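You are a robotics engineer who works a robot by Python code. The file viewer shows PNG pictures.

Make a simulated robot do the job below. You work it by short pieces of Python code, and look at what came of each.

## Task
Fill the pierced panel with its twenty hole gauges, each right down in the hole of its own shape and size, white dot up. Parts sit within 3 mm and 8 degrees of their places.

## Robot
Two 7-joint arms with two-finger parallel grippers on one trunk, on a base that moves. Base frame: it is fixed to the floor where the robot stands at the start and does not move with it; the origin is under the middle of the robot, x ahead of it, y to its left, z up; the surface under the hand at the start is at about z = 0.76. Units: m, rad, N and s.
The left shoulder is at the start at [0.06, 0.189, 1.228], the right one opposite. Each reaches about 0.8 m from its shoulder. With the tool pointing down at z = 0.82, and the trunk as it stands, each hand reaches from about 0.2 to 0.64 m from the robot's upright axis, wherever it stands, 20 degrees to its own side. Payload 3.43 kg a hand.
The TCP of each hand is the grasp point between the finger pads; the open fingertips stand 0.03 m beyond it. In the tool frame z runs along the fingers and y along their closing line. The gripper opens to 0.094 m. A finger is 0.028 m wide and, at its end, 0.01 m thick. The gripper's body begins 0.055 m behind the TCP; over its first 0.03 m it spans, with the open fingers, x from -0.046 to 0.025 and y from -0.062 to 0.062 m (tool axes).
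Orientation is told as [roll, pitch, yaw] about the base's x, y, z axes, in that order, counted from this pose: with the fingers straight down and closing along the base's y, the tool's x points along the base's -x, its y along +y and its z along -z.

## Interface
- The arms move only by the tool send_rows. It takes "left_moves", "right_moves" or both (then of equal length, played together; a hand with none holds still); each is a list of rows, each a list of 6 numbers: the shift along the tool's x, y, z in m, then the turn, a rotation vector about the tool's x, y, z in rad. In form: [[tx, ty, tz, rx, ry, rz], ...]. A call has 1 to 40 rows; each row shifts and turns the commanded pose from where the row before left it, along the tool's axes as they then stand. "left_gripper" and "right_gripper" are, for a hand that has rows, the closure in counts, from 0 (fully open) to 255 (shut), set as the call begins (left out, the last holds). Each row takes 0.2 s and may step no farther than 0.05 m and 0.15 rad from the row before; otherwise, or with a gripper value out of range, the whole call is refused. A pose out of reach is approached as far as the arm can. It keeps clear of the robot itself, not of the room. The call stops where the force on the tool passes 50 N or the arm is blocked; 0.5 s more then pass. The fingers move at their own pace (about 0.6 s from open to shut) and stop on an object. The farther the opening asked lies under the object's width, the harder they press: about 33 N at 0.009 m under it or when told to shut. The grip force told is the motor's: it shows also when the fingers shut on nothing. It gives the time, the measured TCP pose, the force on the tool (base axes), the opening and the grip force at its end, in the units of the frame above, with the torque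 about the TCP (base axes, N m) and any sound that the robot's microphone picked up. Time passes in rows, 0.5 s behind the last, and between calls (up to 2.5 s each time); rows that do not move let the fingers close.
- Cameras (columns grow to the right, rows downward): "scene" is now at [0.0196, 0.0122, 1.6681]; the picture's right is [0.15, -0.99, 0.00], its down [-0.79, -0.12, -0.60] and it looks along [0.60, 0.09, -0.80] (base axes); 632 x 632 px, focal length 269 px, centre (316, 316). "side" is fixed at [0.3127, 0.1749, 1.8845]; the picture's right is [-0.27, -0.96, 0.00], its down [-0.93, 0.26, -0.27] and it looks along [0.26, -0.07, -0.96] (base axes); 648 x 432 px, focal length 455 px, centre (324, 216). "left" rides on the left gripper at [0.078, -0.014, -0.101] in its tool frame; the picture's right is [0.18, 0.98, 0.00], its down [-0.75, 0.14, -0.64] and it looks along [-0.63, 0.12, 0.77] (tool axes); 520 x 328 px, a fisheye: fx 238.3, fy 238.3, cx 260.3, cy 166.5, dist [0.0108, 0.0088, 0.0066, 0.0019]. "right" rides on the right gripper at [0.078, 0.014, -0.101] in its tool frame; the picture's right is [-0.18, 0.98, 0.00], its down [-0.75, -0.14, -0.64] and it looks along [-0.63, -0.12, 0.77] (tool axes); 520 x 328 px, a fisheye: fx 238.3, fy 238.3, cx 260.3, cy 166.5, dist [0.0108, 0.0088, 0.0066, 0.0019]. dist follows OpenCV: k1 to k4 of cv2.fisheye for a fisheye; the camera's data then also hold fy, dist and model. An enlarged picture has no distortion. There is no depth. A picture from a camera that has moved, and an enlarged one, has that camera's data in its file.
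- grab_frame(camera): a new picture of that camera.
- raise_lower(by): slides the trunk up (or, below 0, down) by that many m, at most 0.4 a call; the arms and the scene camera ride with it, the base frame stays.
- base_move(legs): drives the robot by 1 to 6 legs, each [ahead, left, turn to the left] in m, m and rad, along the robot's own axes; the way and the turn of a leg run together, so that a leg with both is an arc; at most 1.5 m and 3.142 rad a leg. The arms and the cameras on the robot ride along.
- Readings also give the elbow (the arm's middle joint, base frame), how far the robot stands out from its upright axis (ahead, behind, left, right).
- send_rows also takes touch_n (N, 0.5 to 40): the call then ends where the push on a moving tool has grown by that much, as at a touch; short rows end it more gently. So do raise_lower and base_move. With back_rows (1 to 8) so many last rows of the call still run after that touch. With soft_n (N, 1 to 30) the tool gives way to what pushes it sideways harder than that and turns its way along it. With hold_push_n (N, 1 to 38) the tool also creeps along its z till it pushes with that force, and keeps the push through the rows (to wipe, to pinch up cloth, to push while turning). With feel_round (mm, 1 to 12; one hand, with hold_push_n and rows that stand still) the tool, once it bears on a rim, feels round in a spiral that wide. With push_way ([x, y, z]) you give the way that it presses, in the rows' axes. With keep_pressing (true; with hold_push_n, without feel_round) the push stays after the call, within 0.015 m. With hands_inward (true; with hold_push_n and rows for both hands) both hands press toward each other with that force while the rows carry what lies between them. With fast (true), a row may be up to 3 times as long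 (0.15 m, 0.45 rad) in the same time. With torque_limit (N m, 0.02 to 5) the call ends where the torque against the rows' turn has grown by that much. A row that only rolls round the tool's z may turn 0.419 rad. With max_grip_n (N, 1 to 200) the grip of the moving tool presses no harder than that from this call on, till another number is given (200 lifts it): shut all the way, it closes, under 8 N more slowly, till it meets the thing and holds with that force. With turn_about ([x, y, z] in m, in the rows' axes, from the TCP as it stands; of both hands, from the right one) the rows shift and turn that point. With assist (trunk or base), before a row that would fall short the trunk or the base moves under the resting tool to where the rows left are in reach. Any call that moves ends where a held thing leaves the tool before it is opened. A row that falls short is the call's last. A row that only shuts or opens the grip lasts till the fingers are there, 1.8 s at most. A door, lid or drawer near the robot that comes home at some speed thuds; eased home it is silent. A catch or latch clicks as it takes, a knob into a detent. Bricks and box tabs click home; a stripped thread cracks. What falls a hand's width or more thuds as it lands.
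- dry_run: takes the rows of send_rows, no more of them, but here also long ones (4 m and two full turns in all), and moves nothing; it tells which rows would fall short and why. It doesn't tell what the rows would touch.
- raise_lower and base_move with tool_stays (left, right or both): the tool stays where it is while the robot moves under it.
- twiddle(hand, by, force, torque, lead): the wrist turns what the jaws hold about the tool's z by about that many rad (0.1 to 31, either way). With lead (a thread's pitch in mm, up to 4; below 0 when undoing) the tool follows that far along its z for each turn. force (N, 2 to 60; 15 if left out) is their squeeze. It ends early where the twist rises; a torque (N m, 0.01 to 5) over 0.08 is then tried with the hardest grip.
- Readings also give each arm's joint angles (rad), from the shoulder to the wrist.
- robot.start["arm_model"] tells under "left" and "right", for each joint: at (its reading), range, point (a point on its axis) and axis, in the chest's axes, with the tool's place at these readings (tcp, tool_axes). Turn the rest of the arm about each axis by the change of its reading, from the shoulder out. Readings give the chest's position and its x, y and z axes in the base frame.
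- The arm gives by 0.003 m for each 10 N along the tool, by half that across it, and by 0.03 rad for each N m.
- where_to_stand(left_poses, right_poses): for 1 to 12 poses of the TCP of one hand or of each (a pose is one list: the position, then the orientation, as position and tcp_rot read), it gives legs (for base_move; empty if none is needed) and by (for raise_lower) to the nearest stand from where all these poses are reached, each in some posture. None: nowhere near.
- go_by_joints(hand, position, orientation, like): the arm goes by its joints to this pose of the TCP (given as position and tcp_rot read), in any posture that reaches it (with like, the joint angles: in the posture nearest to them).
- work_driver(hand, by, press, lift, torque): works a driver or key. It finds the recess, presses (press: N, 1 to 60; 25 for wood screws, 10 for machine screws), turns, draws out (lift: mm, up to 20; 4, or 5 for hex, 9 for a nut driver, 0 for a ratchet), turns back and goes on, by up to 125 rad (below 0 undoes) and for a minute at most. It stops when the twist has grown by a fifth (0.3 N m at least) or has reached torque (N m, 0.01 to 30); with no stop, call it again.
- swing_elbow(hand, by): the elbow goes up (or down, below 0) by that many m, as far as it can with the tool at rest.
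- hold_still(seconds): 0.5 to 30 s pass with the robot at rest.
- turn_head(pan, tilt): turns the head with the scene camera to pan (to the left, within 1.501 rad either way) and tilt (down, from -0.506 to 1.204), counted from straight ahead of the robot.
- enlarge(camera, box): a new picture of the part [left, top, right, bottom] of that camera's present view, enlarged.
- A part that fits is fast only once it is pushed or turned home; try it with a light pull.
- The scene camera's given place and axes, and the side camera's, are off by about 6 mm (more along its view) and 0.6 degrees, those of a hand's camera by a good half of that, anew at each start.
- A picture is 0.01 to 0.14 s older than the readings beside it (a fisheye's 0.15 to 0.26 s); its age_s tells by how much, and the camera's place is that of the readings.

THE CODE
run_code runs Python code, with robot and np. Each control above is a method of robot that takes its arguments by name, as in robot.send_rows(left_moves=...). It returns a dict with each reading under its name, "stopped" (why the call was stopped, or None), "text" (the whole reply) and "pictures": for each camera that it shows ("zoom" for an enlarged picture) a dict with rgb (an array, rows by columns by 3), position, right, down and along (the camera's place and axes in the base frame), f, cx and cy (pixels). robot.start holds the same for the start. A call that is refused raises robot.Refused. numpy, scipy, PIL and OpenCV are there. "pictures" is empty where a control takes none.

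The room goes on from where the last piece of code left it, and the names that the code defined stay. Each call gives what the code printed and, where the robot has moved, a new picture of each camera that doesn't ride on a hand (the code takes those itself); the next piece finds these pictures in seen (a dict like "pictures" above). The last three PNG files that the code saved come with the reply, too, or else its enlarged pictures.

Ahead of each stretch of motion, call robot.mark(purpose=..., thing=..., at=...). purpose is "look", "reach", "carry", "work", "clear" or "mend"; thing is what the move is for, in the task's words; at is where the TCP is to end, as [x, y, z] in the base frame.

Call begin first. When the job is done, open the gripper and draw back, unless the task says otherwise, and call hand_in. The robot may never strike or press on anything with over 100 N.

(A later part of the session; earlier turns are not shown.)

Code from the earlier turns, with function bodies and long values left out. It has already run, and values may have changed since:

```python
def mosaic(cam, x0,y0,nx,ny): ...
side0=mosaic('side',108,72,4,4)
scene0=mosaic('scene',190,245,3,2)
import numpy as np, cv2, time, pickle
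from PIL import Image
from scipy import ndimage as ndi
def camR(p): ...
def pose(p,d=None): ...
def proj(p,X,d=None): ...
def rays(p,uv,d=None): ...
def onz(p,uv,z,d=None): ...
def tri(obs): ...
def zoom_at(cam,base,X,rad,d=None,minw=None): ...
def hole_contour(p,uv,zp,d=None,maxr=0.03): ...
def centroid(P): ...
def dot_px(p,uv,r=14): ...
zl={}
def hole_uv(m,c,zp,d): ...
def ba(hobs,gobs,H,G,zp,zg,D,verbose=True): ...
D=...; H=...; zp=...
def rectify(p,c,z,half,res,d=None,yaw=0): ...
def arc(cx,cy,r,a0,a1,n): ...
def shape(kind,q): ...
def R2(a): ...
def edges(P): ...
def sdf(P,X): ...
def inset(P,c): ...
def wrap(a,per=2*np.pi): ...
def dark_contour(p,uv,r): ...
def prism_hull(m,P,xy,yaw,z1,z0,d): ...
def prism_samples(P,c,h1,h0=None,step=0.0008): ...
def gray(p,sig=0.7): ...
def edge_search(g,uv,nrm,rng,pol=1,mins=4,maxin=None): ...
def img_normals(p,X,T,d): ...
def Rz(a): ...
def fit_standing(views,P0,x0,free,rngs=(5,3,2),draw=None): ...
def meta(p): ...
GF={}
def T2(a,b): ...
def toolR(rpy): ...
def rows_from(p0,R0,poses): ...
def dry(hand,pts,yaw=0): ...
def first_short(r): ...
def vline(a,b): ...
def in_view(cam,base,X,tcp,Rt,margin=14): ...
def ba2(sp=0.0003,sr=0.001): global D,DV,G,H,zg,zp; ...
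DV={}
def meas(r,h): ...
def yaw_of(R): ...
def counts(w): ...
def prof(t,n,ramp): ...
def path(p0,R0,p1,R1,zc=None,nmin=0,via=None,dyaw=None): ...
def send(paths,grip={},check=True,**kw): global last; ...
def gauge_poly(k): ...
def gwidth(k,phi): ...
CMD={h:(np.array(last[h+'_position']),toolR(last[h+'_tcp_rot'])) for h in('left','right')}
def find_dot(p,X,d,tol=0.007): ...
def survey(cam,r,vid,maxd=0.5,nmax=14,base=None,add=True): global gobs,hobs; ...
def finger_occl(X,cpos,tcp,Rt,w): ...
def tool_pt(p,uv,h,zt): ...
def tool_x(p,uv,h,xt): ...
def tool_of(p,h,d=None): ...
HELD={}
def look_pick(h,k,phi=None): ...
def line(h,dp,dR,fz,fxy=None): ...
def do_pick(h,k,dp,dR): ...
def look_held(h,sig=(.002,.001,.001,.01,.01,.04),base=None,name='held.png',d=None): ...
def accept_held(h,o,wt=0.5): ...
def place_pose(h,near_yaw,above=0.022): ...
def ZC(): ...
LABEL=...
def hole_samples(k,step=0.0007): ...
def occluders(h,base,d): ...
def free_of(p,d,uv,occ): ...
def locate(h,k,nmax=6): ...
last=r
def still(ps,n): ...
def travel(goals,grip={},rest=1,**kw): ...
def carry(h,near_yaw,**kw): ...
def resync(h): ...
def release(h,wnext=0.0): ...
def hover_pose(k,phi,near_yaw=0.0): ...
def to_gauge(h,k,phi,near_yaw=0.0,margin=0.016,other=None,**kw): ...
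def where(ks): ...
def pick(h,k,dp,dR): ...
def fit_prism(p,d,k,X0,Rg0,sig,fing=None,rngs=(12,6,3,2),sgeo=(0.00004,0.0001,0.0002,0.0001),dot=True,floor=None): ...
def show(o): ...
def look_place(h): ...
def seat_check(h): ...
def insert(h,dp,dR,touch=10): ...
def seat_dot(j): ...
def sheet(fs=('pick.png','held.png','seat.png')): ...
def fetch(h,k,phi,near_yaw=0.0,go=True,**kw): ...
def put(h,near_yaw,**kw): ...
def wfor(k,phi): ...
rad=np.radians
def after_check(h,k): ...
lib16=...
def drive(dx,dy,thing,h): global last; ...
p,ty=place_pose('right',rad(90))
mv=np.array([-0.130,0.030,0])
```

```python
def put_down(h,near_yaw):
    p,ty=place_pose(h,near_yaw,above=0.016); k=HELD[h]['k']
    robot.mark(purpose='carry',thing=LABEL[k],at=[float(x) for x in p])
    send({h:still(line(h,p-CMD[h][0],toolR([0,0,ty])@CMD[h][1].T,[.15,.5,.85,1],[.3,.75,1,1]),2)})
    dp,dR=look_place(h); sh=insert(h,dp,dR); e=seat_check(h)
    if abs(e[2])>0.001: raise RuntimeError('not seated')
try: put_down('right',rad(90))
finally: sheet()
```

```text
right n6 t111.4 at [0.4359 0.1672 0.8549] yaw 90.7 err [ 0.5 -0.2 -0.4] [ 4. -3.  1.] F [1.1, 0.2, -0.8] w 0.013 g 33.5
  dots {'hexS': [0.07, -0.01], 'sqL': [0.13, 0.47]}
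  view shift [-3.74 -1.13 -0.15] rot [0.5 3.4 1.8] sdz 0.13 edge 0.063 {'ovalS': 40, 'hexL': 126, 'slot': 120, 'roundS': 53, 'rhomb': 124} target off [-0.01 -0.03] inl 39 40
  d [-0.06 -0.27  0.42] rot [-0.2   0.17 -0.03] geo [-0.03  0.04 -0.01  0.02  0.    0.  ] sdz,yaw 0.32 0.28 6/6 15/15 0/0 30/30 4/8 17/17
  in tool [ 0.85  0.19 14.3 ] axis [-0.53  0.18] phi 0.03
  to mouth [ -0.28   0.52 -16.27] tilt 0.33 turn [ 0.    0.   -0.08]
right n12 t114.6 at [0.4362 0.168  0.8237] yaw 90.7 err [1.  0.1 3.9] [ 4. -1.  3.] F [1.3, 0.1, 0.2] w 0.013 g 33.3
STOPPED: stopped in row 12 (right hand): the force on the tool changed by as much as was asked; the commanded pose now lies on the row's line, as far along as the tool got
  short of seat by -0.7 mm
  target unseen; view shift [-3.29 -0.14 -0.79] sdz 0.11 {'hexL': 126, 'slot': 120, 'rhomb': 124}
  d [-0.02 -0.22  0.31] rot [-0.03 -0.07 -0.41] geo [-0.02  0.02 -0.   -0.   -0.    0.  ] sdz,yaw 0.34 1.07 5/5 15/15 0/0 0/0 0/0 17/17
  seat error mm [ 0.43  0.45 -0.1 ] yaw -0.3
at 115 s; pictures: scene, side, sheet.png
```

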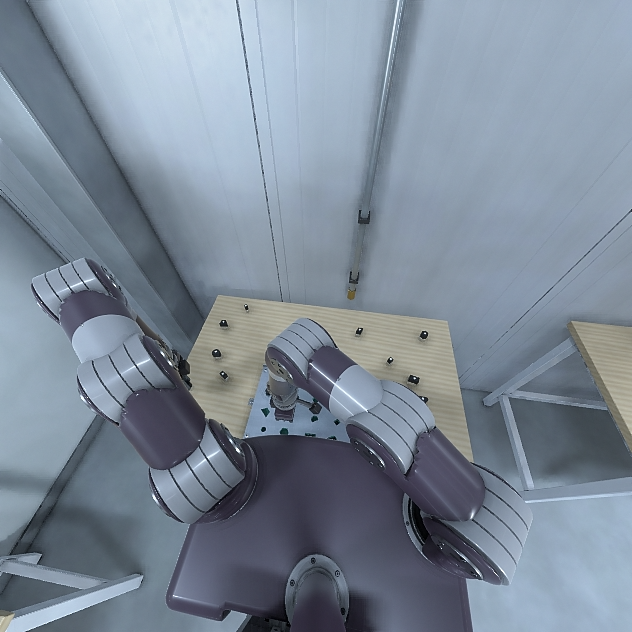

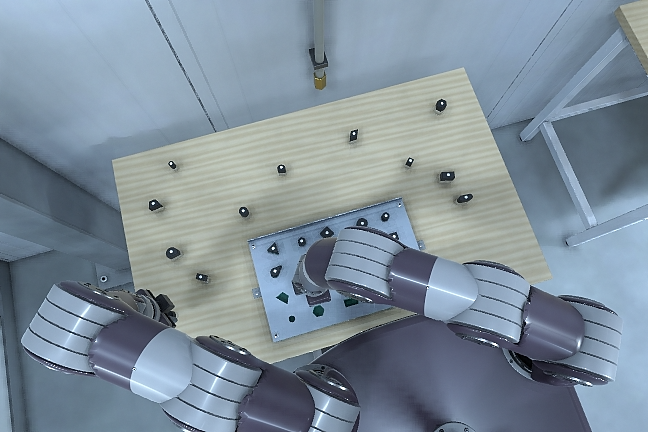

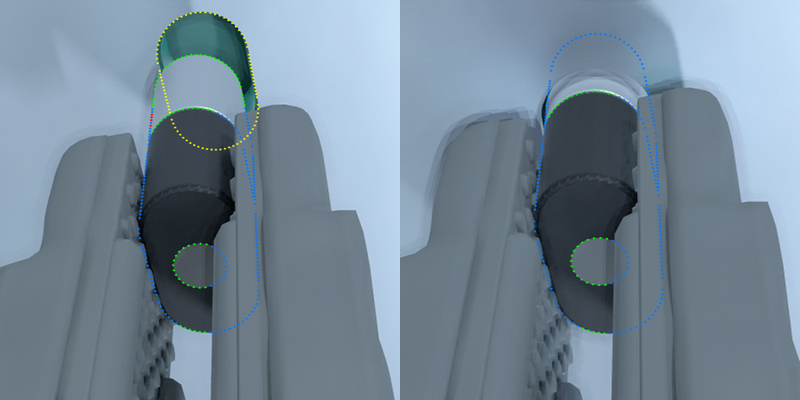

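```python
release('right',wfor('slot',0))
def test(seq):
    cur={h:CMD[h] for h in CMD}; P={'left':[],'right':[]}
    for h,p,y in seq:
        cur[h]=(np.array(p,float),toolR([0,0,rad(y)]))
        for g in P: P[g].append(cur[g])
    return robot.dry_run(**{g+'_moves':rows_from(*CMD[g],P[g]) for g in P})['text']
zc=ZC(); up=('right',[*CMD['right'][0][:2],0.866],90.6)
for k,y in(('rectL',76),('slot',86)):
    print(k,test([up,('right',[*GF[k][:2],0.85],y),('left',[*H['ovalL'][:2],zc],-59),('left',[*H['ovalL'][:2],0.825],-59),('left',[*H['rectS'][:2],zc],30),('left',[*H['rectS'][:2],0.825],30),('left',[*H['roundL'][:2],zc],0),('left',[*H['roundL'][:2],0.825],0)]))
print(test([up,('right',[*GF['rectL'][:2],0.85],76),('left',[0.724,0.35,0.866],0),('right',[*H['rectL'][:2],zc],90),('right',[*H['rectL'][:2],0.825],90)]))
print(test([up,('right',[*GF['rectL'][:2],0.85],76),('left',[*GF['dS'][:2],0.866],78),('left',[*GF['dS'][:2],0.816],78)]))
```

```text
right n1 t115.1 at [0.4361 0.1677 0.8239] yaw 90.7 err [ 0.9 -0.2 -0.2] [ 4. -1.  3.] F [0.1, 0.1, 0.6] w 0.03 g 0.0
rectL left hand would fall short: row 7 (row 7: the arm can't take that pose from this posture; short by 0.016 m and 0.105 rad; the last pose is in reach with the trunk moved by -0.15 m; with assist the robot looks for a place from which the rows are in reach)
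slot left hand would fall short: row 7 (row 7: the arm can't take that pose from this posture; short by 0.016 m and 0.105 rad; the last pose is in reach with the trunk moved by -0.15 m; with assist the robot looks for a place from which the rows are in reach)
every row is in reach
every row is in reach
at 115 s; pictures: scene, side
```

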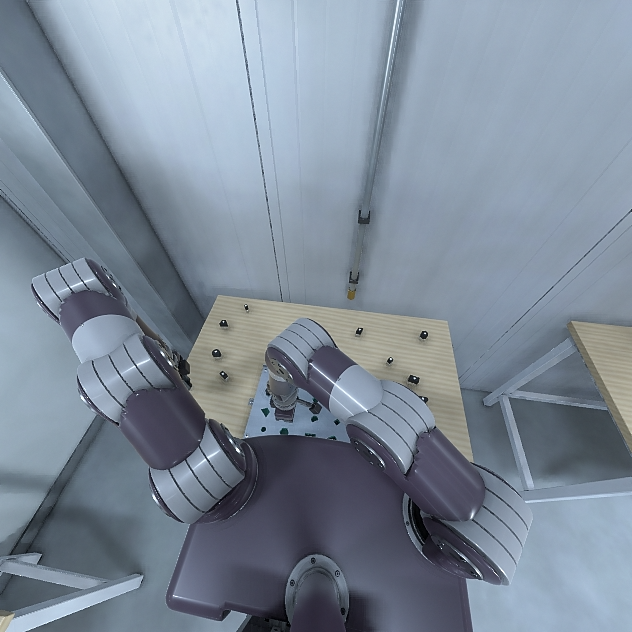

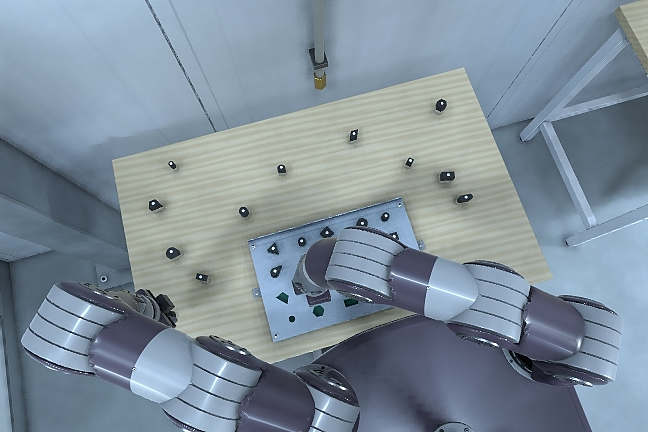

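```python
try:
    fetch('right','slot',0.0,near_yaw=rad(90))
    put('right',rad(90))
finally: sheet()
```

```text
right n17 t118.7 at [ 0.5482 -0.2522  0.8491] yaw 86.5 err [-0.3  2.7 -1.3] [-1.  0.  3.] F [0.0, -0.2, -0.8] w 0.03 g 0.1
  d [ 3.14 -0.72 -2.11] rot [-0.06 -0.    0.08] geo [-0.03 -0.01  0.01 -0.04  0.01  0.  ] sdz,yaw 0.31 0.09 65/65 58/59 21/24 59/59 25/28 28/28
  move [  0.4  -1.1 -32.7] turn [ 0.14 -0.1  -0.13] width 13.9
right n4 t119.9 at [ 0.5481 -0.2537  0.8163] yaw 86.4 err [-0.8  2.3 -1.4] [-4.  1.  4.] F [-1.0, 0.2, -0.4] w 0.03 g 0.0
right n1 t120.4 at [ 0.5476 -0.2537  0.8158] yaw 86.4 err [-1.3  2.3 -1.9] [-3.  2.  4.] F [0.6, -0.4, 0.6] w 0.013 g 32.9
  d [-0.18  0.75  1.36] rot [-0.08 -0.29 -0.02] geo [-0.02  0.01 -0.01 -0.01  0.    0.  ] sdz,yaw 0.3 0.24 5/5 23/24 0/0 37/37 15/16 15/15
  in tool [-0.74  0.23 14.34] axis [-0.12  0.3 ] phi 0.02
right n18 t124.4 at [0.4957 0.1654 0.8559] yaw 90.7 err [-0.1 -0.8  0.4] [ 0. -2.  1.] F [0.4, -0.7, -1.1] w 0.013 g 33.3
  dots {'hexS': [0.07, -0.04], 'ovalS': [0.17, 0.17], 'sqL': [0.02, -0.01]}
  view shift [-4.26  0.26 -0.68] rot [-1.2  2.5 -0.2] sdz 0.16 edge 0.044 {'slot': 43, 'hexL': 126, 'roundS': 72} target off [-0.02  0.02] inl 43 43
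  d [-0.06 -0.2   0.44] rot [-0.06  0.1  -0.04] geo [-0.03  0.03 -0.   -0.02  0.    0.  ] sdz,yaw 0.25 0.24 5/5 24/24 0/0 36/36 13/14 15/15
  in tool [-0.91  0.2  14.44] axis [-0.18  0.2 ] phi 0.04
  to mouth [ -0.23   0.83 -16.32] tilt 0.25 turn [ 0.    0.   -0.08]
right n12 t127.5 at [0.4957 0.1676 0.8236] yaw 90.7 err [0.1 0.6 3.7] [ 0. -2.  3.] F [-0.4, 0.3, -0.7] w 0.013 g 33.3
STOPPED: stopped in row 12 (right hand): the force on the tool changed by as much as was asked; the commanded pose now lies on the row's line, as far along as the tool got
  short of seat by -1.8 mm
  dots {'hexS': [0.1, 0.02], 'ovalS': [-0.07, -0.0], 'sqL': [-0.03, -0.0]}
  target unseen; view shift [-4.34  0.54  0.14] sdz 0.16 {'hexL': 126}
  d [-0.05 -0.18  0.29] rot [-0.03 -0.09 -0.25] geo [-0.01  0.02  0.   -0.02  0.    0.  ] sdz,yaw 0.3 0.62 5/5 23/25 0/0 0/0 0/2 15/15
  seat error mm [-0.58  0.08  0.01] yaw -0.17
at 128 s; pictures: scene, side, sheet.png
```

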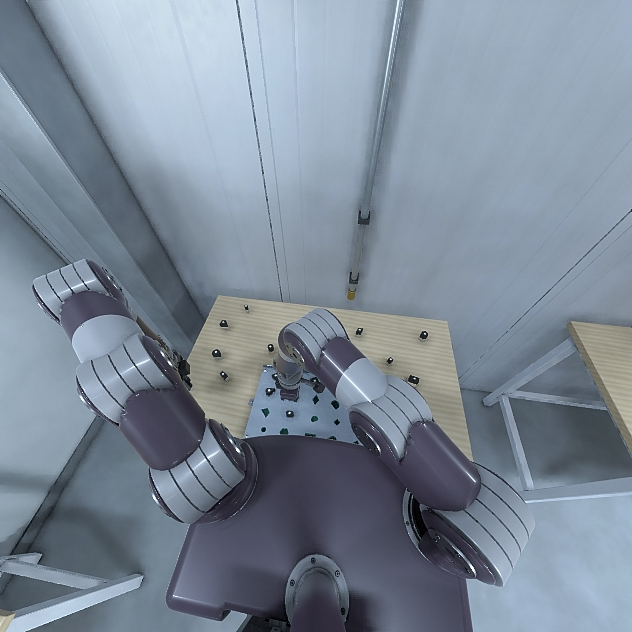

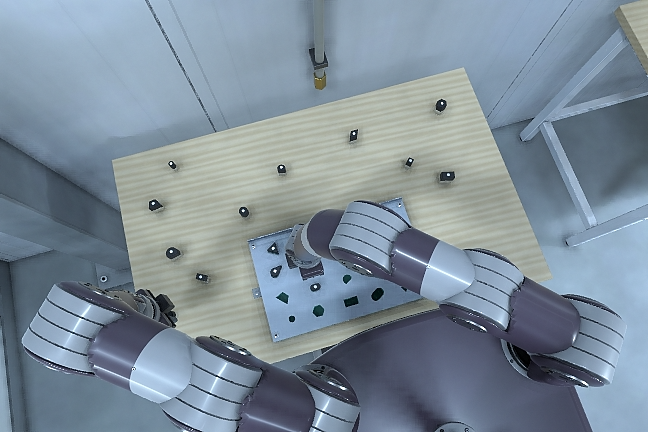

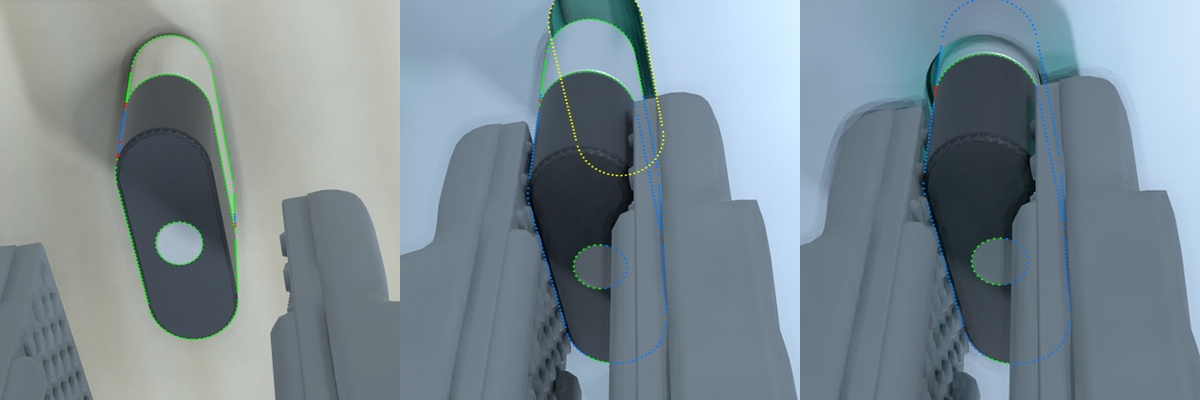

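```python
lib16=lib16.replace("np.arange(-.006,.0061,.0005)","np.arange(-.008,.0081,.0005)").replace("tol=0.005","tol=0.007"); open('lib16.py','w').write(lib16); exec(lib16)
try:
    release('right',wfor('sqS',0))
    fetch('right','sqS',0.0,near_yaw=rad(45))
    put('right',rad(45))
finally: sheet()
```

```text
right n1 t128.1 at [0.4956 0.1673 0.8237] yaw 90.7 err [0.  0.3 0.5] [-2. -2.  3.] F [0.7, 0.0, 0.1] w 0.0301 g 0.1
right n16 t131.5 at [ 0.6801 -0.1526  0.8523] yaw 44.3 err [0.4 0.2 1.9] [1. 4. 2.] F [-1.6, 0.0, 0.6] w 0.0301 g 0.1
  d [ 1.62 -0.23  1.15] rot [-0.02 -0.02  0.15] geo [ 0.   -0.03 -0.01 -0.05  0.01  0.  ] sdz,yaw 0.42 0.18 40/40 40/40 37/40 40/40 24/27 28/28
  move [ -0.7   1.4 -33.5] turn [-0.09 -0.28  0.  ] width 13.9
right n4 t132.6 at [ 0.6797 -0.1511  0.8181] yaw 44.4 err [0.7 0.3 1.2] [ 4. -1.  3.] F [0.7, 0.0, 0.5] w 0.0301 g 0.1
right n1 t133.2 at [ 0.6797 -0.1514  0.8183] yaw 44.4 err [0.7 0.  1.4] [3. 1. 3.] F [0.5, -0.1, 0.8] w 0.0128 g 33.1
  d [-0.32  0.14  0.4 ] rot [-0.38  0.   -0.06] geo [-0.    0.02 -0.03 -0.    0.    0.  ] sdz,yaw 0.52 0.26 6/6 13/13 0/0 27/27 11/11 17/17
  in tool [ 0.13  0.32 15.3 ] axis [-0.26  0.3 ] phi 0.06
right n15 t136.3 at [0.4378 0.0157 0.8553] yaw 45.7 err [ 0.6  0.2 -0.7] [-2.  2.  1.] F [0.4, -0.4, 0.4] w 0.0128 g 32.7
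  dots {'sqM': [0.49, -0.42], 'roundM': [-0.1, 0.18]}
  view shift [-2.24  0.5  -1.2 ] rot [ 3.1  2.1 -0.9] sdz 0.15 edge 0.047 {'sqS': 41, 'ovalL': 95, 'roundL': 72, 'dS': 75, 'rectL': 150} target off [-0.03 -0.07] inl 41 41
  d [-0.06 -0.    0.12] rot [-0.02  0.   -0.04] geo [-0.01  0.01 -0.01  0.02 -0.    0.  ] sdz,yaw 0.33 0.25 6/6 13/13 0/0 27/27 11/11 17/17
  in tool [ 0.07  0.34 15.34] axis [-0.28  0.31] phi 0.03
  to mouth [  0.84   1.21 -16.97] tilt 0.41 turn [ 0.    0.   -0.06]
right n13 t139.2 at [0.4379 0.0175 0.8265] yaw 45.7 err [-0.2  0.8  6.6] [-2.  2.  2.] F [1.2, 0.2, -0.2] w 0.0128 g 32.8
STOPPED: stopped in row 12 (right hand): the force on the tool changed by as much as was asked; the commanded pose now lies on the row's line, as far along as the tool got
  short of seat by 2.4 mm
  dots {'sqM': [-0.07, -0.01]}
  target unseen; view shift [-2.78 -0.27 -0.86] sdz 0.12 {'ovalL': 96, 'roundL': 72, 'dS': 54, 'rectL': 150}
  d [-0.03 -0.01  0.11] rot [-0.06  0.04 -0.15] geo [-0.01  0.01  0.    0.02  0.    0.  ] sdz,yaw 0.38 0.61 6/6 13/13 0/0 0/0 0/0 17/17
  seat error mm [0.12 0.21 0.48] yaw -0.07
at 139 s; pictures: scene, side, sheet.png
```

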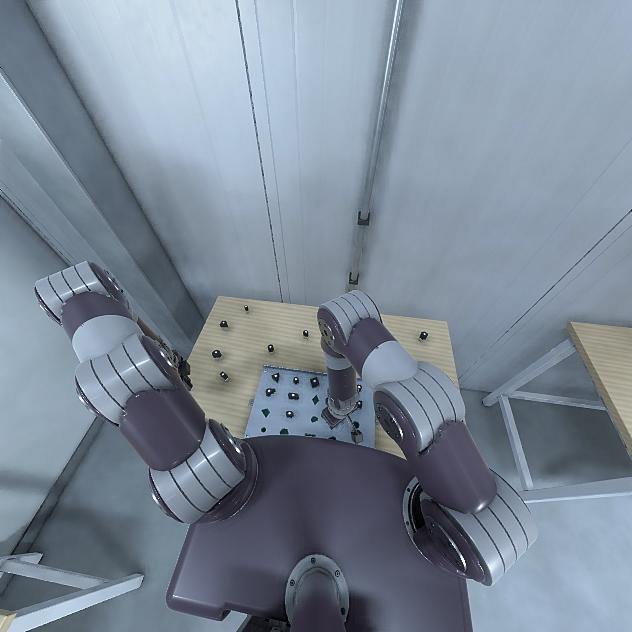

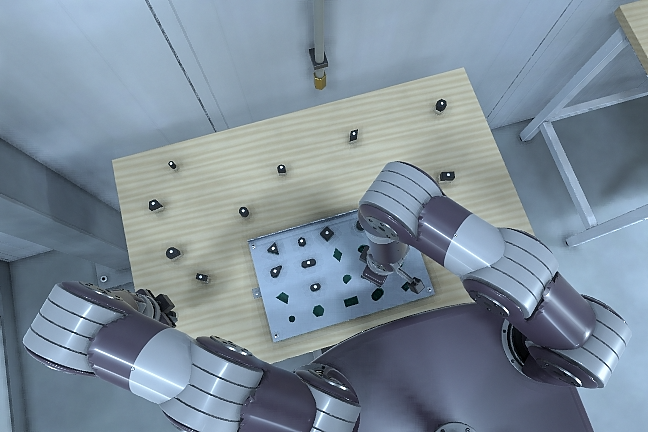

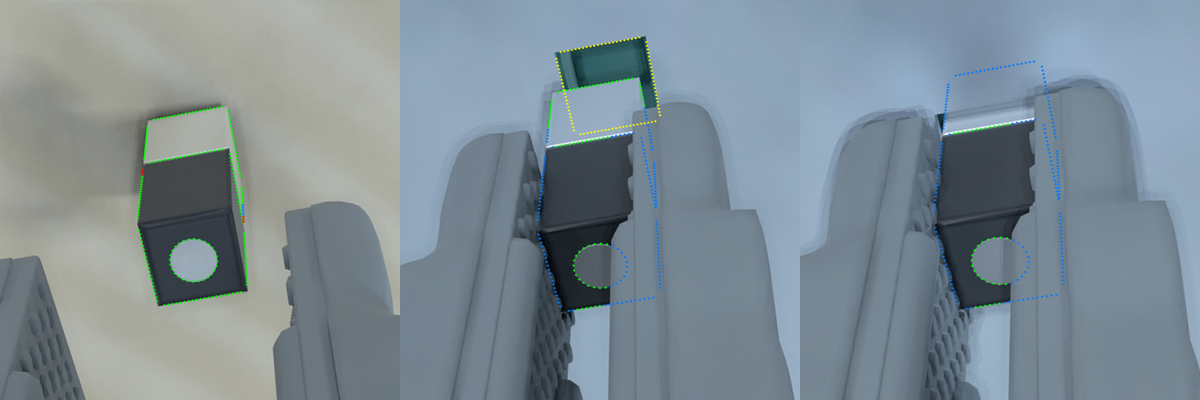

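```python
try:
    release('right',wfor('rectL',0)); after_check('right','sqS')
    to_gauge('right','rectL',0.0,near_yaw=rad(76))
    put('left',rad(-60),via=[0.455,0.25])
finally: sheet()
```

```text
right n1 t139.9 at [0.4383 0.0174 0.826 ] yaw 45.7 err [ 0.2  0.7 -1.2] [-3.  3.  2.] F [-0.4, 0.9, 0.0] w 0.0328 g 0.0
  dots {'sqS': [-0.28, -0.01], 'sqM': [-0.06, -0.0]}
  target unseen; view shift [-2.77 -0.11 -1.2 ] sdz 0.12 {'dL': 38, 'ovalL': 96, 'roundL': 72, 'rectL': 150}
  d [-0.75 -0.28  0.88] rot [0.16 0.1  0.17] geo [ 0.01 -0.02  0.   -0.05  0.01  0.  ] sdz,yaw 0.32 0.18 40/40 40/40 31/39 0/0 3/3 28/28
  released: seat error mm [-0.75 -0.28  0.88]
right n14 t142.7 at [ 0.617  -0.2337  0.8512] yaw 76.2 err [ 0.4 -1.   0.8] [ 4. -1. -0.] F [-0.2, 0.5, -0.9] w 0.0328 g 0.1
left n17 t146.8 at [0.384  0.0244 0.8554] yaw -59.6 err [ 3.  -3.  -0.3] [-2. -5. -4.] F [-0.2, -0.5, -1.5] w 0.0194 g 33.2
  dots {'ovalS': [0.12, 0.1]}
  view shift [ 2.06 -2.45  0.88] rot [0.5 1.  0.1] sdz 0.17 edge 0.038 {'ovalL': 55, 'rectL': 150, 'dS': 75, 'dL': 60, 'rhomb': 124} target off [ 0.02 -0.06] inl 55 55
  d [-0.03  0.06  0.31] rot [-0.08  0.21  0.01] geo [-0.02  0.02  0.01 -0.02 -0.   -0.  ] sdz,yaw 0.23 0.25 12/12 22/22 0/0 32/32 12/14 28/28
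  in tool [ 0.49 -0.33 14.81] axis [-0.06  0.1 ] phi 179.99
  to mouth [ -3.15   4.79 -15.98] tilt 0.01 turn [0.   0.   0.19]
left n12 t149.9 at [0.3805 0.0316 0.8262] yaw -59.1 err [ 2.7 -0.6  5.7] [-5. -7.  3.] F [1.3, 0.0, -1.0] w 0.0194 g 33.0
STOPPED: stopped in row 12 (left hand): the force on the tool changed by as much as was asked; the commanded pose now lies on the row's line, as far along as the tool got
  short of seat by 1.0 mm
  dots {'ovalS': [0.07, 0.15]}
  target unseen; view shift [ 0.5  -2.61  0.75] sdz 0.18 {'rectL': 150, 'dS': 75, 'rhomb': 124}
  d [-0.08  0.03  0.02] rot [-0.05  0.02 -0.05] geo [ 0.    0.01  0.   -0.02 -0.   -0.  ] sdz,yaw 0.25 0.57 12/12 21/22 0/0 0/0 0/2 28/28
  seat error mm [-0.27  0.53  0.35] yaw 0.29
at 150 s; pictures: scene, side, sheet.png
```

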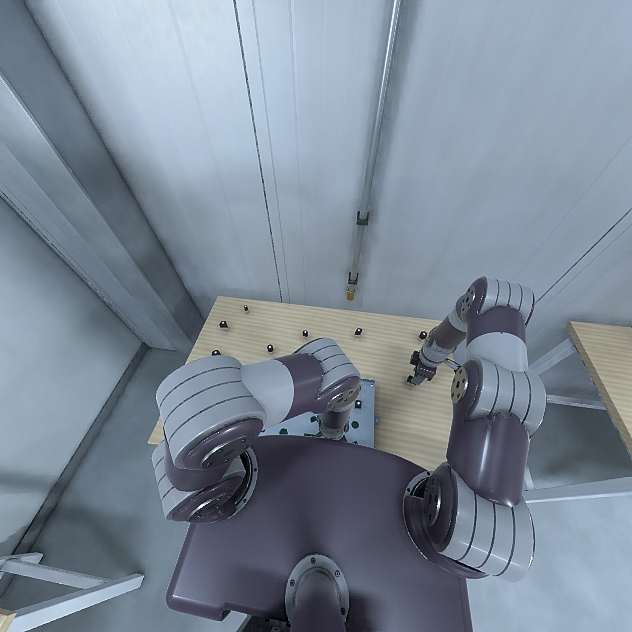

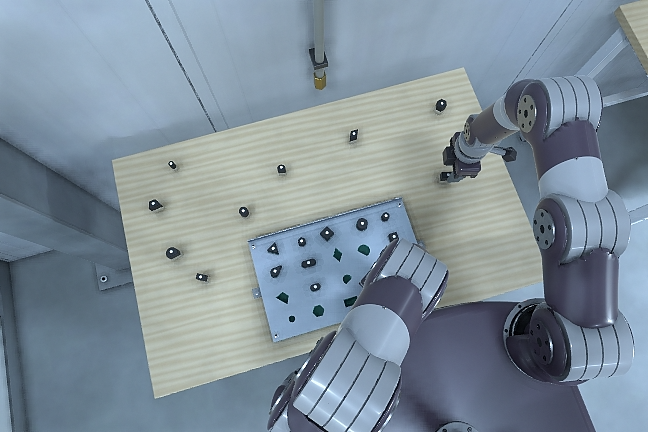

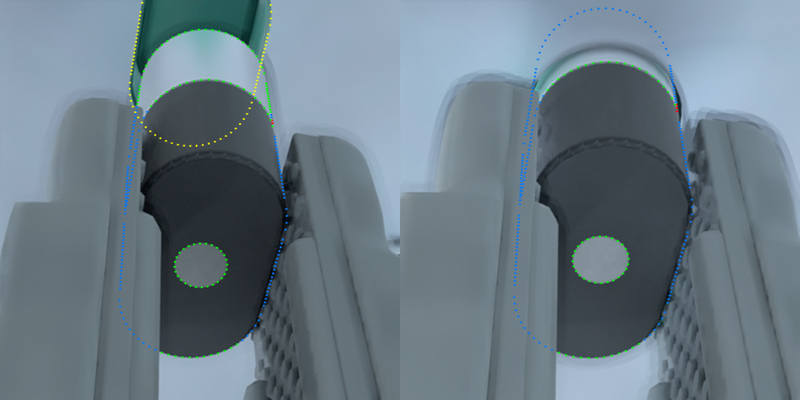

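```python
try:
    release('left',wfor('rectS',rad(-90)))
    CMD['left']=(CMD['left'][0],Rz(-0.002)@CMD['left'][1])
    fetch('left','rectS',rad(-90),near_yaw=rad(-30),via=[0.485,0.22])
    put('left',rad(30),via=[0.485,0.19])
finally: sheet()
```

```text
left n1 t150.5 at [0.3801 0.0316 0.8251] yaw -59.1 err [ 2.3 -0.6 -1.4] [-2. -6.  3.] F [0.0, 0.4, -0.2] w 0.0381 g 0.0
left n17 t154.9 at [0.5319 0.4236 0.852 ] yaw -27.5 err [-1.4 -0.5  1.6] [-8. -9.  0.] F [0.0, 0.4, 0.0] w 0.0381 g 0.1
  d [-1.61 -0.12 -0.77] rot [-0.    0.03 -0.08] geo [ 0.02 -0.02  0.03 -0.02  0.   -0.01] sdz,yaw 0.47 0.13 54/54 54/54 32/35 54/54 25/29 28/28
  move [ -0.4   1.3 -32.8] turn [ 0.3   0.33 -0.13] width 22.1
left n4 t155.9 at [0.5325 0.4261 0.8185] yaw -27.4 err [-0.4  0.7  0.9] [-4. -8.  3.] F [0.1, 0.4, 0.2] w 0.0381 g 0.0
left n1 t156.5 at [0.532  0.4263 0.8183] yaw -27.4 err [-0.9  0.9  0.7] [-4. -8.  3.] F [-0.8, -0.5, 0.0] w 0.021 g 32.9
  d [ 0.19 -0.59  0.56] rot [ 0.02  0.3  -0.05] geo [-0.    0.02 -0.01 -0.   -0.   -0.  ] sdz,yaw 0.5 0.16 23/23 29/29 0/0 40/40 14/14 28/28
  in tool [-0.44 -0.44 15.14] axis [-0.3   0.14] phi -89.95
left n20 t161.2 at [ 0.38   -0.0475  0.8557] yaw 30.8 err [ 0.6 -1.7 -0.2] [-0. -6.  2.] F [0.7, -0.4, -0.7] w 0.0212 g 33.0
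  dots {'ovalL': [-0.39, 0.62]}
  view shift [ 1.66 -0.59  0.37] rot [ 0.9 -0.2 -0.1] sdz 0.35 edge 0.018 {'rectS': 50, 'rectL': 96} target off [ 0.02 -0.02] inl 50 50
  d [-0.02  0.09  0.2 ] rot [ 0.02  0.06 -0.07] geo [-0.02  0.01  0.02  0.03  0.    0.  ] sdz,yaw 0.32 0.16 23/23 29/29 0/0 39/39 12/13 28/28
  in tool [-0.62 -0.31 15.16] axis [-0.34  0.09] phi -89.93
  to mouth [ -0.76   2.62 -15.83] tilt 0.2 turn [ 0.    0.   -0.11]
left n12 t164.0 at [ 0.3791 -0.0451  0.8267] yaw 30.8 err [ 0.5 -1.9  5.8] [ 2. -5.  4.] F [0.2, 0.4, -0.1] w 0.0212 g 32.8
STOPPED: stopped in row 11 (left hand): the force on the tool changed by as much as was asked; the commanded pose now lies on the row's line, as far along as the tool got
  short of seat by 1.0 mm
Traceback (most recent call last):
  File "code61", line 5, in <module>
    put('left',rad(30),via=[0.485,0.19])
    ~~~^^^^^^^^^^^^^^^^^^^^^^^^^^^^^^^^^
ValueError: need at least one array to concatenate
at 164 s; pictures: scene, side, sheet.png
```

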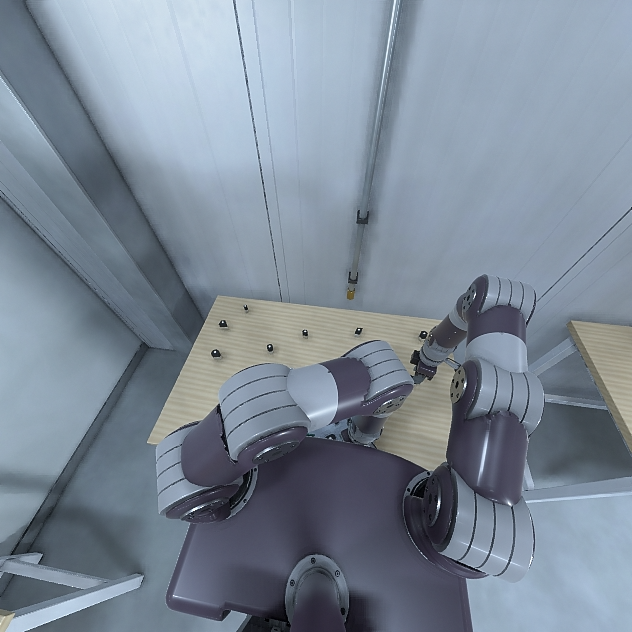

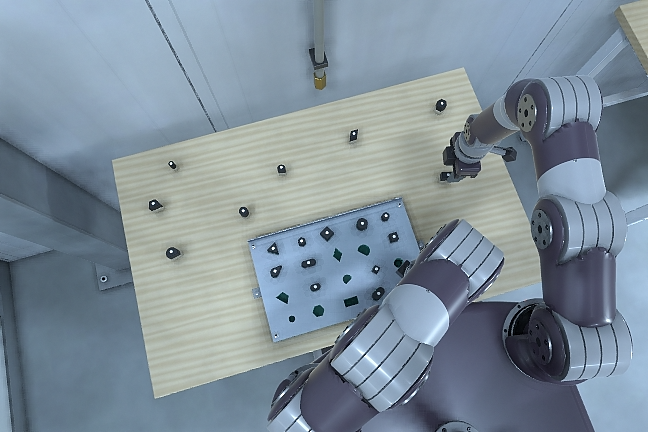

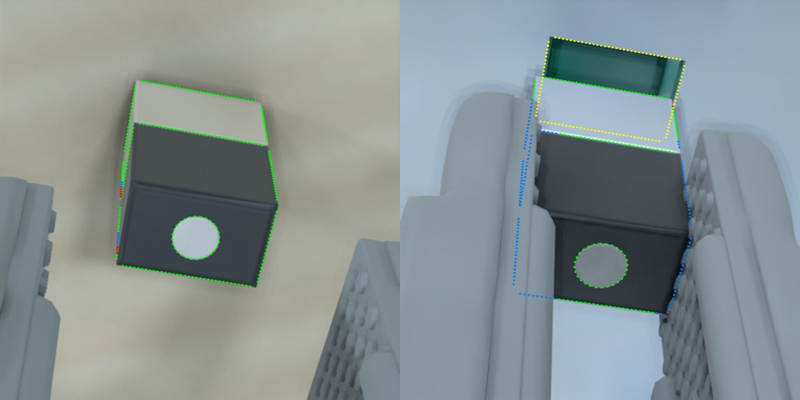

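```python
lib19='''
def find_riv(p,X,d,tol=0.007,r0=0.0021):
    a=np.linspace(0,2*np.pi,24,endpoint=False); U=np.c_[np.cos(a),np.sin(a),0*a]
    A=centroid(proj(p,X+r0*U,d))[1]; box=proj(p,X+(tol+0.005)*U,d); Hh,W=p['rgb'].shape[:2]
    x0,y0=np.maximum(box.min(0).astype(int)-3,0); x1,y1=np.minimum(box.max(0).astype(int)+4,[W,Hh])
    if x1-x0<8 or y1-y0<8: return None
    g=p['rgb'][y0:y1,x0:x1].astype(np.float32).mean(2); bg=np.median(g); lo=g.min()
    if lo>0.35*bg: return None
    lab,n=ndi.label(g<lo+0.35*(bg-lo)); best=None
    for i in range(1,n+1):
        m=ndi.binary_fill_holes(lab==i)
        if not 0.55*A<m.sum()<1.6*A or m[0].any() or m[-1].any() or m[:,0].any() or m[:,-1].any(): continue
        cy,cx=ndi.center_of_mass(m); q=np.array([cx+0.5+x0,cy+0.5+y0]); e=np.linalg.norm(onz(p,q,X[2],d)-X)
        if e<tol and (best is None or e<best[0]): best=(e,q,m.sum()/A)
    return None if best is None else best[1]
'''
open('lib19.py','w').write(lib19); exec(lib19)
dsd=D['side']+DV['side0']; dsc=D['scene']+DV['scene0']; s=2592/2352
rv={'fr':((1750,1184),(1041,936)),'br':((1588,720),None),'bl':((790,946),None),'fl':(None,(372,843))}
RIV={}
for j,(a,b) in rv.items():
    X=onz(side0,np.array(a)*s,zp+0.003,dsd) if a else onz(scene0,np.array(b,float),zp+0.003,dsc); ob=[]
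    for m,dd in [(side0,dsd),(scene0,dsc)]+[(p,D[c]+DV[c+'0']) for (c,k),p in zl.items()]:
        uv=proj(m,X,dd)
        if not(15<uv[0]<m['rgb'].shape[1]-15 and 15<uv[1]<m['rgb'].shape[0]-15): continue
        u=find_riv(m,X,dd,tol=0.003)
        if u is not None: ob.append(rays(m,u,dd))
    X3=tri(ob) if len(ob)>1 else X
    res=[np.linalg.norm(np.cross(X3-t,v/np.linalg.norm(v)))*1000 for t,v in ob]
    print(j,len(ob),X3.round(4),round((X3[2]-zp)*1000,2),np.round(res,2)); RIV[j]=(X3,ob)
```

```text
fr 3 [ 0.3575 -0.095   0.7896] 4.4 [0.09 0.08 0.01]
br 3 [ 0.5798 -0.0932  0.7896] 4.46 [0.06 0.16 0.12]
bl 4 [0.5766 0.2871 0.7895] 4.29 [0.02 0.06 0.04 0.01]
fl 2 [0.3546 0.2853 0.7893] 4.1 [0.02 0.02]
at 164 s; pictures: none, as the robot has not moved
```

```python
RIV={j:tri([(t,v) for t,v in ob]) for j,(X,ob) in RIV.items()}
for j in RIV: RIV[j][2]=zp+0.0043
lib16=lib16.replace("    if len(cand)<4:\n","""    for j,X in RIV.items():
        if np.linalg.norm(X-H[k])>0.16 or not in_view(h,base,X,tcp,Rt,6): continue
        p=zoom_at(h,base,X,0.02,D[h],minw=24); u=find_riv(p,X,D[h])
        if u is not None: dots[j]=(meta(p),u,X,0.00015)
    if len(cand)<4:
""").replace("            r=[]\n","            r=[np.zeros(1)]\n").replace("    y[:3]=-Rc.T@best[1]\n","    if best[0]>300: y[:3]=-Rc.T@best[1]\n    elif dots: y[:3]=Rc.T@np.mean([X-onz(m,u,X[2],D[h]) for m,u,X,_ in dots.values()],0)\n")
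open('lib16.py','w').write(lib16); exec(lib16)
try: e=seat_check('left')
finally:
    b=robot.grab_frame(camera='left')['pictures']['left']; Image.fromarray(b['rgb']).save('c.png')
```

```text
dots {'fr': [-0.0, -0.01]}
  target unseen; view shift [-0.    0.82  0.05] sdz 1.46 {}
Traceback (most recent call last):
  File "code63", line 10, in <module>
    try: e=seat_check('left')
           ~~~~~~~~~~^^^^^^^^
RuntimeError: target hole not seen
at 164 s; pictures: c.png
```

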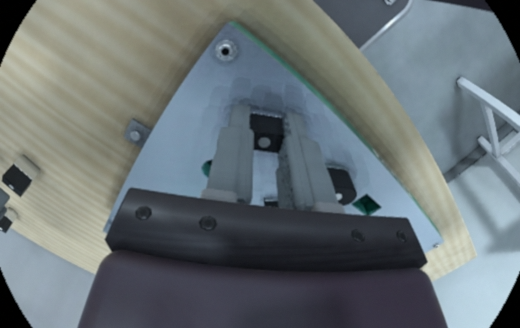

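```python
lib16=lib16.replace("if len(js)+len(dots)<2:","if len(js)+len(dots)<1:"); open('lib16.py','w').write(lib16); exec(lib16)
e=seat_check('left')
```

```text
dots {'fr': [-0.0, -0.01]}
  target unseen; view shift [-0.    0.82  0.05] sdz 1.46 {}
  d [-0.07 -0.09  0.08] rot [-0.02 -0.03  0.  ] geo [-0.    0.01 -0.    0.02 -0.   -0.  ] sdz,yaw 0.36 0.3 23/23 29/29 0/0 0/0 0/0 28/28
  seat error mm [0.02 0.32 0.12] yaw 0.12
at 164 s; pictures: seat.png
```

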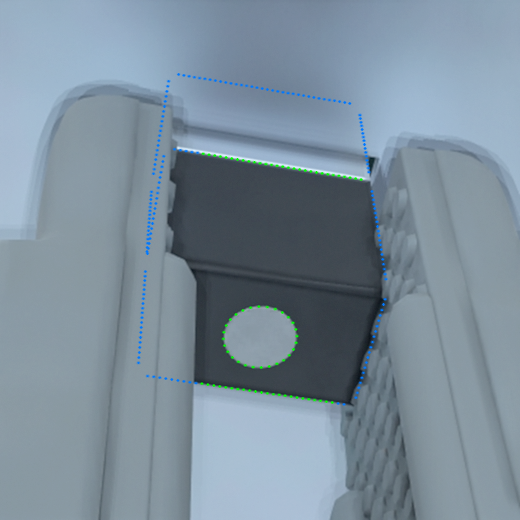

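```python
try:
    release('left',wfor('roundL',0))
    fetch('left','roundL',None,near_yaw=rad(25))
    put('left',rad(15))
finally: sheet()
```

```text
left n1 t164.7 at [ 0.3795 -0.0451  0.8265] yaw 30.8 err [ 0.9 -1.9 -0.4] [ 2. -5.  4.] F [0.3, -0.7, 0.8] w 0.0378 g 0.0
left n17 t169.1 at [0.6648 0.2901 0.8508] yaw 25.0 err [-0.8  1.   0.4] [ -7. -10.  -0.] F [0.3, 0.1, 0.1] w 0.0378 g 0.1
  d [-1.11 -0.66  0.25] rot [ 0.    0.01 -0.  ] geo [-0.01 -0.03  0.02 -0.02  0.    0.  ] sdz,yaw 0.44 0.01 39/39 32/32 34/39 33/33 22/29 28/28
  move [  0.   -1.  -31.8] turn [ 0.27  0.34 -0.  ] width 21.9
left n4 t170.3 at [0.6655 0.289  0.8181] yaw 25.1 err [-0.1  0.9 -0.5] [-3. -7.  2.] F [0.5, -0.4, -0.3] w 0.0378 g 0.0
left n1 t170.9 at [0.6654 0.2888 0.8182] yaw 25.1 err [-0.2  0.7 -0.4] [-3. -7.  2.] F [0.1, -0.3, 0.0] w 0.0206 g 33.3
  d [ 0.31 -0.41  0.07] rot [ 0.57  0.39 -0.  ] geo [-0.   -0.01  0.02 -0.    0.   -0.  ] sdz,yaw 0.38 0.01 17/17 21/21 0/0 30/30 12/14 28/28
  in tool [-0.11 -0.5  15.63] axis [-0.12 -0.69] phi 25.15
left n18 t175.9 at [ 0.438  -0.0445  0.8564] yaw 15.0 err [-0.7 -0.1  0.2] [-5. -2.  0.] F [0.1, 0.7, -0.4] w 0.0206 g 32.8
  dots {'rectS': [-0.02, -0.33], 'sqS': [-0.37, 0.14], 'ovalL': [-0.25, 0.49]}
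  view shift [ 0.25  0.16 -0.89] rot [1.3 0.8 3.1] sdz 0.26 edge 0.022 {'roundL': 32, 'dS': 75, 'rectL': 150} target off [ 0.03 -0.01] inl 32 32
  d [ 0.04 -0.   -0.06] rot [-0.08  0.02  0.  ] geo [ 0.01 -0.02  0.04 -0.01  0.    0.  ] sdz,yaw 0.28 0.01 17/17 21/21 0/0 30/30 12/14 28/28
  in tool [-0.17 -0.51 15.71] axis [-0.17 -0.62] phi 25.16
  to mouth [  1.64   0.3  -15.07] tilt 0.64 turn [0. 0. 0.]
left n12 t178.7 at [ 0.4386 -0.044   0.8273] yaw 15.0 err [-1.8  0.1  5.3] [ 0. -1. -1.] F [-2.9, 0.9, -1.0] w 0.0206 g 33.3
STOPPED: stopped in row 12 (left hand): the force on the tool changed by as much as was asked; the commanded pose now lies on the row's line, as far along as the tool got
  short of seat by 0.2 mm
  dots {'rectS': [0.08, -0.44], 'sqS': [-0.26, 0.16], 'ovalL': [-0.22, 0.43]}
  target unseen; view shift [ 1.09 -0.19  0.23] sdz 0.32 {'dS': 75, 'rectL': 150}
  d [ 0.01  0.02 -0.01] rot [-0.1   0.05  0.  ] geo [ 0.    0.01  0.   -0.01  0.    0.  ] sdz,yaw 0.31 0.01 17/17 21/21 0/0 0/0 0/2 28/28
  seat error mm [ 0.98 -0.47  0.21] yaw -
at 179 s; pictures: scene, side, sheet.png
```

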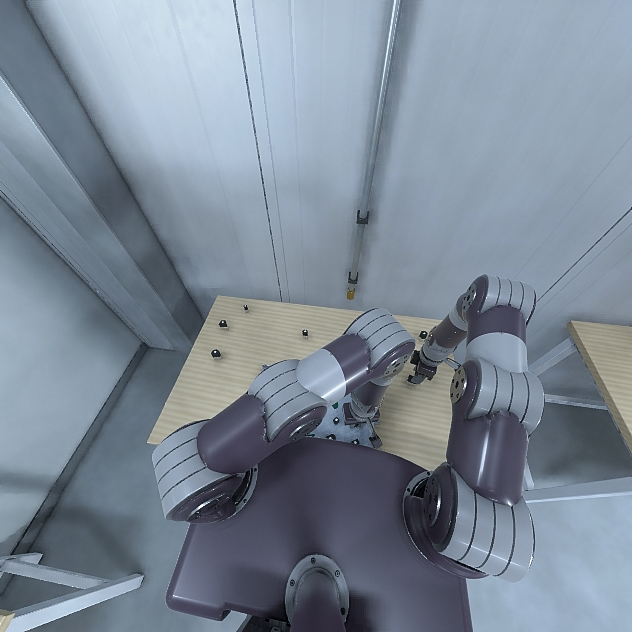

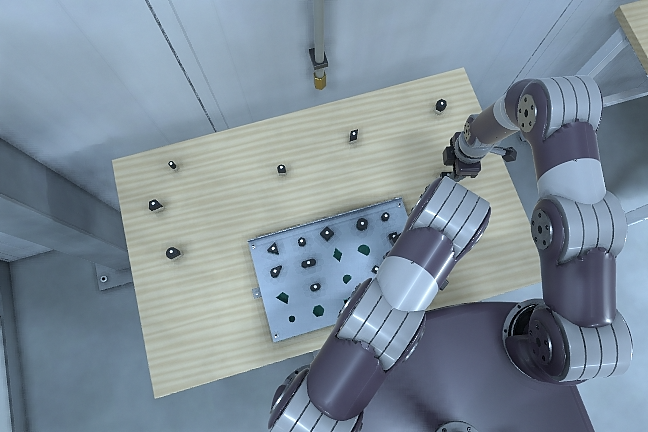

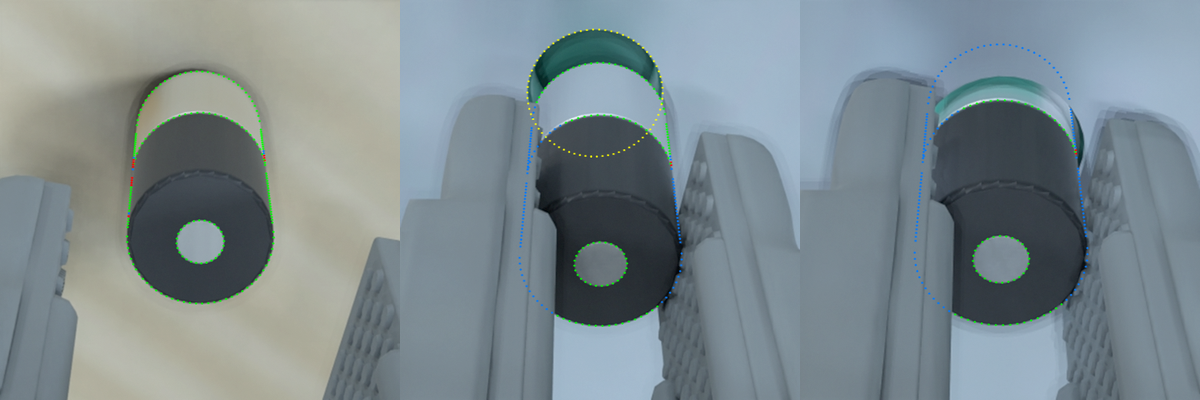

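```python
try:
    release('left',wfor('dL',rad(90)))
    fetch('left','dL',rad(90),near_yaw=rad(100))
    put('left',rad(45))
finally: sheet()
```

```text
left n1 t179.6 at [ 0.4415 -0.0439  0.8271] yaw 15.1 err [ 1.1  0.2 -0. ] [ -6. -10.   1.] F [1.0, 1.5, -0.1] w 0.0376 g 0.0
left n20 t184.7 at [0.6111 0.4796 0.8506] yaw 101.8 err [-1.7 -0.9  0.2] [-1. -9.  1.] F [-0.5, -0.6, 0.9] w 0.0376 g 0.0
  d [ 1.52 -2.85  0.36] rot [ 0.02  0.01 -0.17] geo [-0.   -0.03  0.   -0.04 -0.04  0.  ] sdz,yaw 0.35 0.12 62/62 25/25 40/40 25/25 26/29 28/28
  move [  2.6  -1.  -30.3] turn [ 0.18  0.39 -0.33] width 21.7
left n4 t185.8 at [0.6127 0.4784 0.8193] yaw 101.3 err [-2.7 -1.2 -0.8] [-8. -5. -2.] F [-0.6, 0.4, 0.3] w 0.0376 g 0.1
left n1 t186.4 at [0.6127 0.4786 0.8194] yaw 101.3 err [-2.7 -1.  -0.7] [-8. -5. -2.] F [-0.5, -0.2, 0.9] w 0.0206 g 33.2
  d [0.12 1.69 0.38] rot [ 0.27 -0.14 -0.06] geo [-0.01 -0.01  0.01 -0.07  0.   -0.  ] sdz,yaw 0.31 0.27 11/11 15/15 0/0 21/21 16/16 28/28
  in tool [-1.63  0.74 15.31] axis [0.26 0.19] phi 90.06
left n19 t191.1 at [0.4934 0.0231 0.8562] yaw 46.0 err [ 1.1 -1.7  0.2] [-3. -6.  5.] F [0.4, -0.2, -1.5] w 0.0206 g 32.6
  dots {'sqS': [-0.41, -0.07], 'roundXL': [0.15, 0.46], 'sqM': [-0.04, -0.11], 'roundM': [-0.04, 0.11], 'ovalL': [-0.34, 0.29], 'br': [-0.07, 0.07]}
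  view shift [-0.16 -0.53 -0.31] rot [ 0.8  0.6 -0.3] sdz 0.11 edge 0.043 {'dL': 32, 'dS': 75, 'rectL': 150} target off [ 0.03 -0.03] inl 32 32
  d [-0.03 -0.15  0.1 ] rot [ 0.1  -0.08 -0.07] geo [-0.01 -0.02  0.06 -0.01  0.   -0.  ] sdz,yaw 0.25 0.27 11/11 15/15 0/0 21/21 11/11 28/28
  in tool [-1.61  0.68 15.36] axis [0.39 0.17] phi 90.07
  to mouth [ -1.83   2.26 -15.77] tilt 0.5 turn [ 0.    0.   -0.37]
left n12 t194.0 at [0.4923 0.0255 0.8274] yaw 45.5 err [ 1.8 -1.6  6.3] [-1. -4.  4.] F [-0.1, -0.6, -0.7] w 0.0206 g 32.7
STOPPED: stopped in row 12 (left hand): the force on the tool changed by as much as was asked; the commanded pose now lies on the row's line, as far along as the tool got
  short of seat by 1.2 mm
  dots {'sqS': [-0.03, 0.02], 'sqM': [-0.01, -0.14], 'roundM': [0.07, 0.1], 'ovalL': [-0.02, 0.01], 'br': [-0.05, 0.04]}
  target unseen; view shift [-0.05  0.33  0.53] sdz 0.09 {'dS': 75, 'rectL': 150}
  d [-0.05 -0.09  0.12] rot [ 0.05 -0.02 -0.08] geo [-0.    0.01 -0.   -0.02  0.    0.  ] sdz,yaw 0.27 1.09 11/11 15/15 0/0 0/0 2/2 28/28
  seat error mm [-0.17  0.47  0.75] yaw -0.2
at 194 s; pictures: scene, side, sheet.png
```

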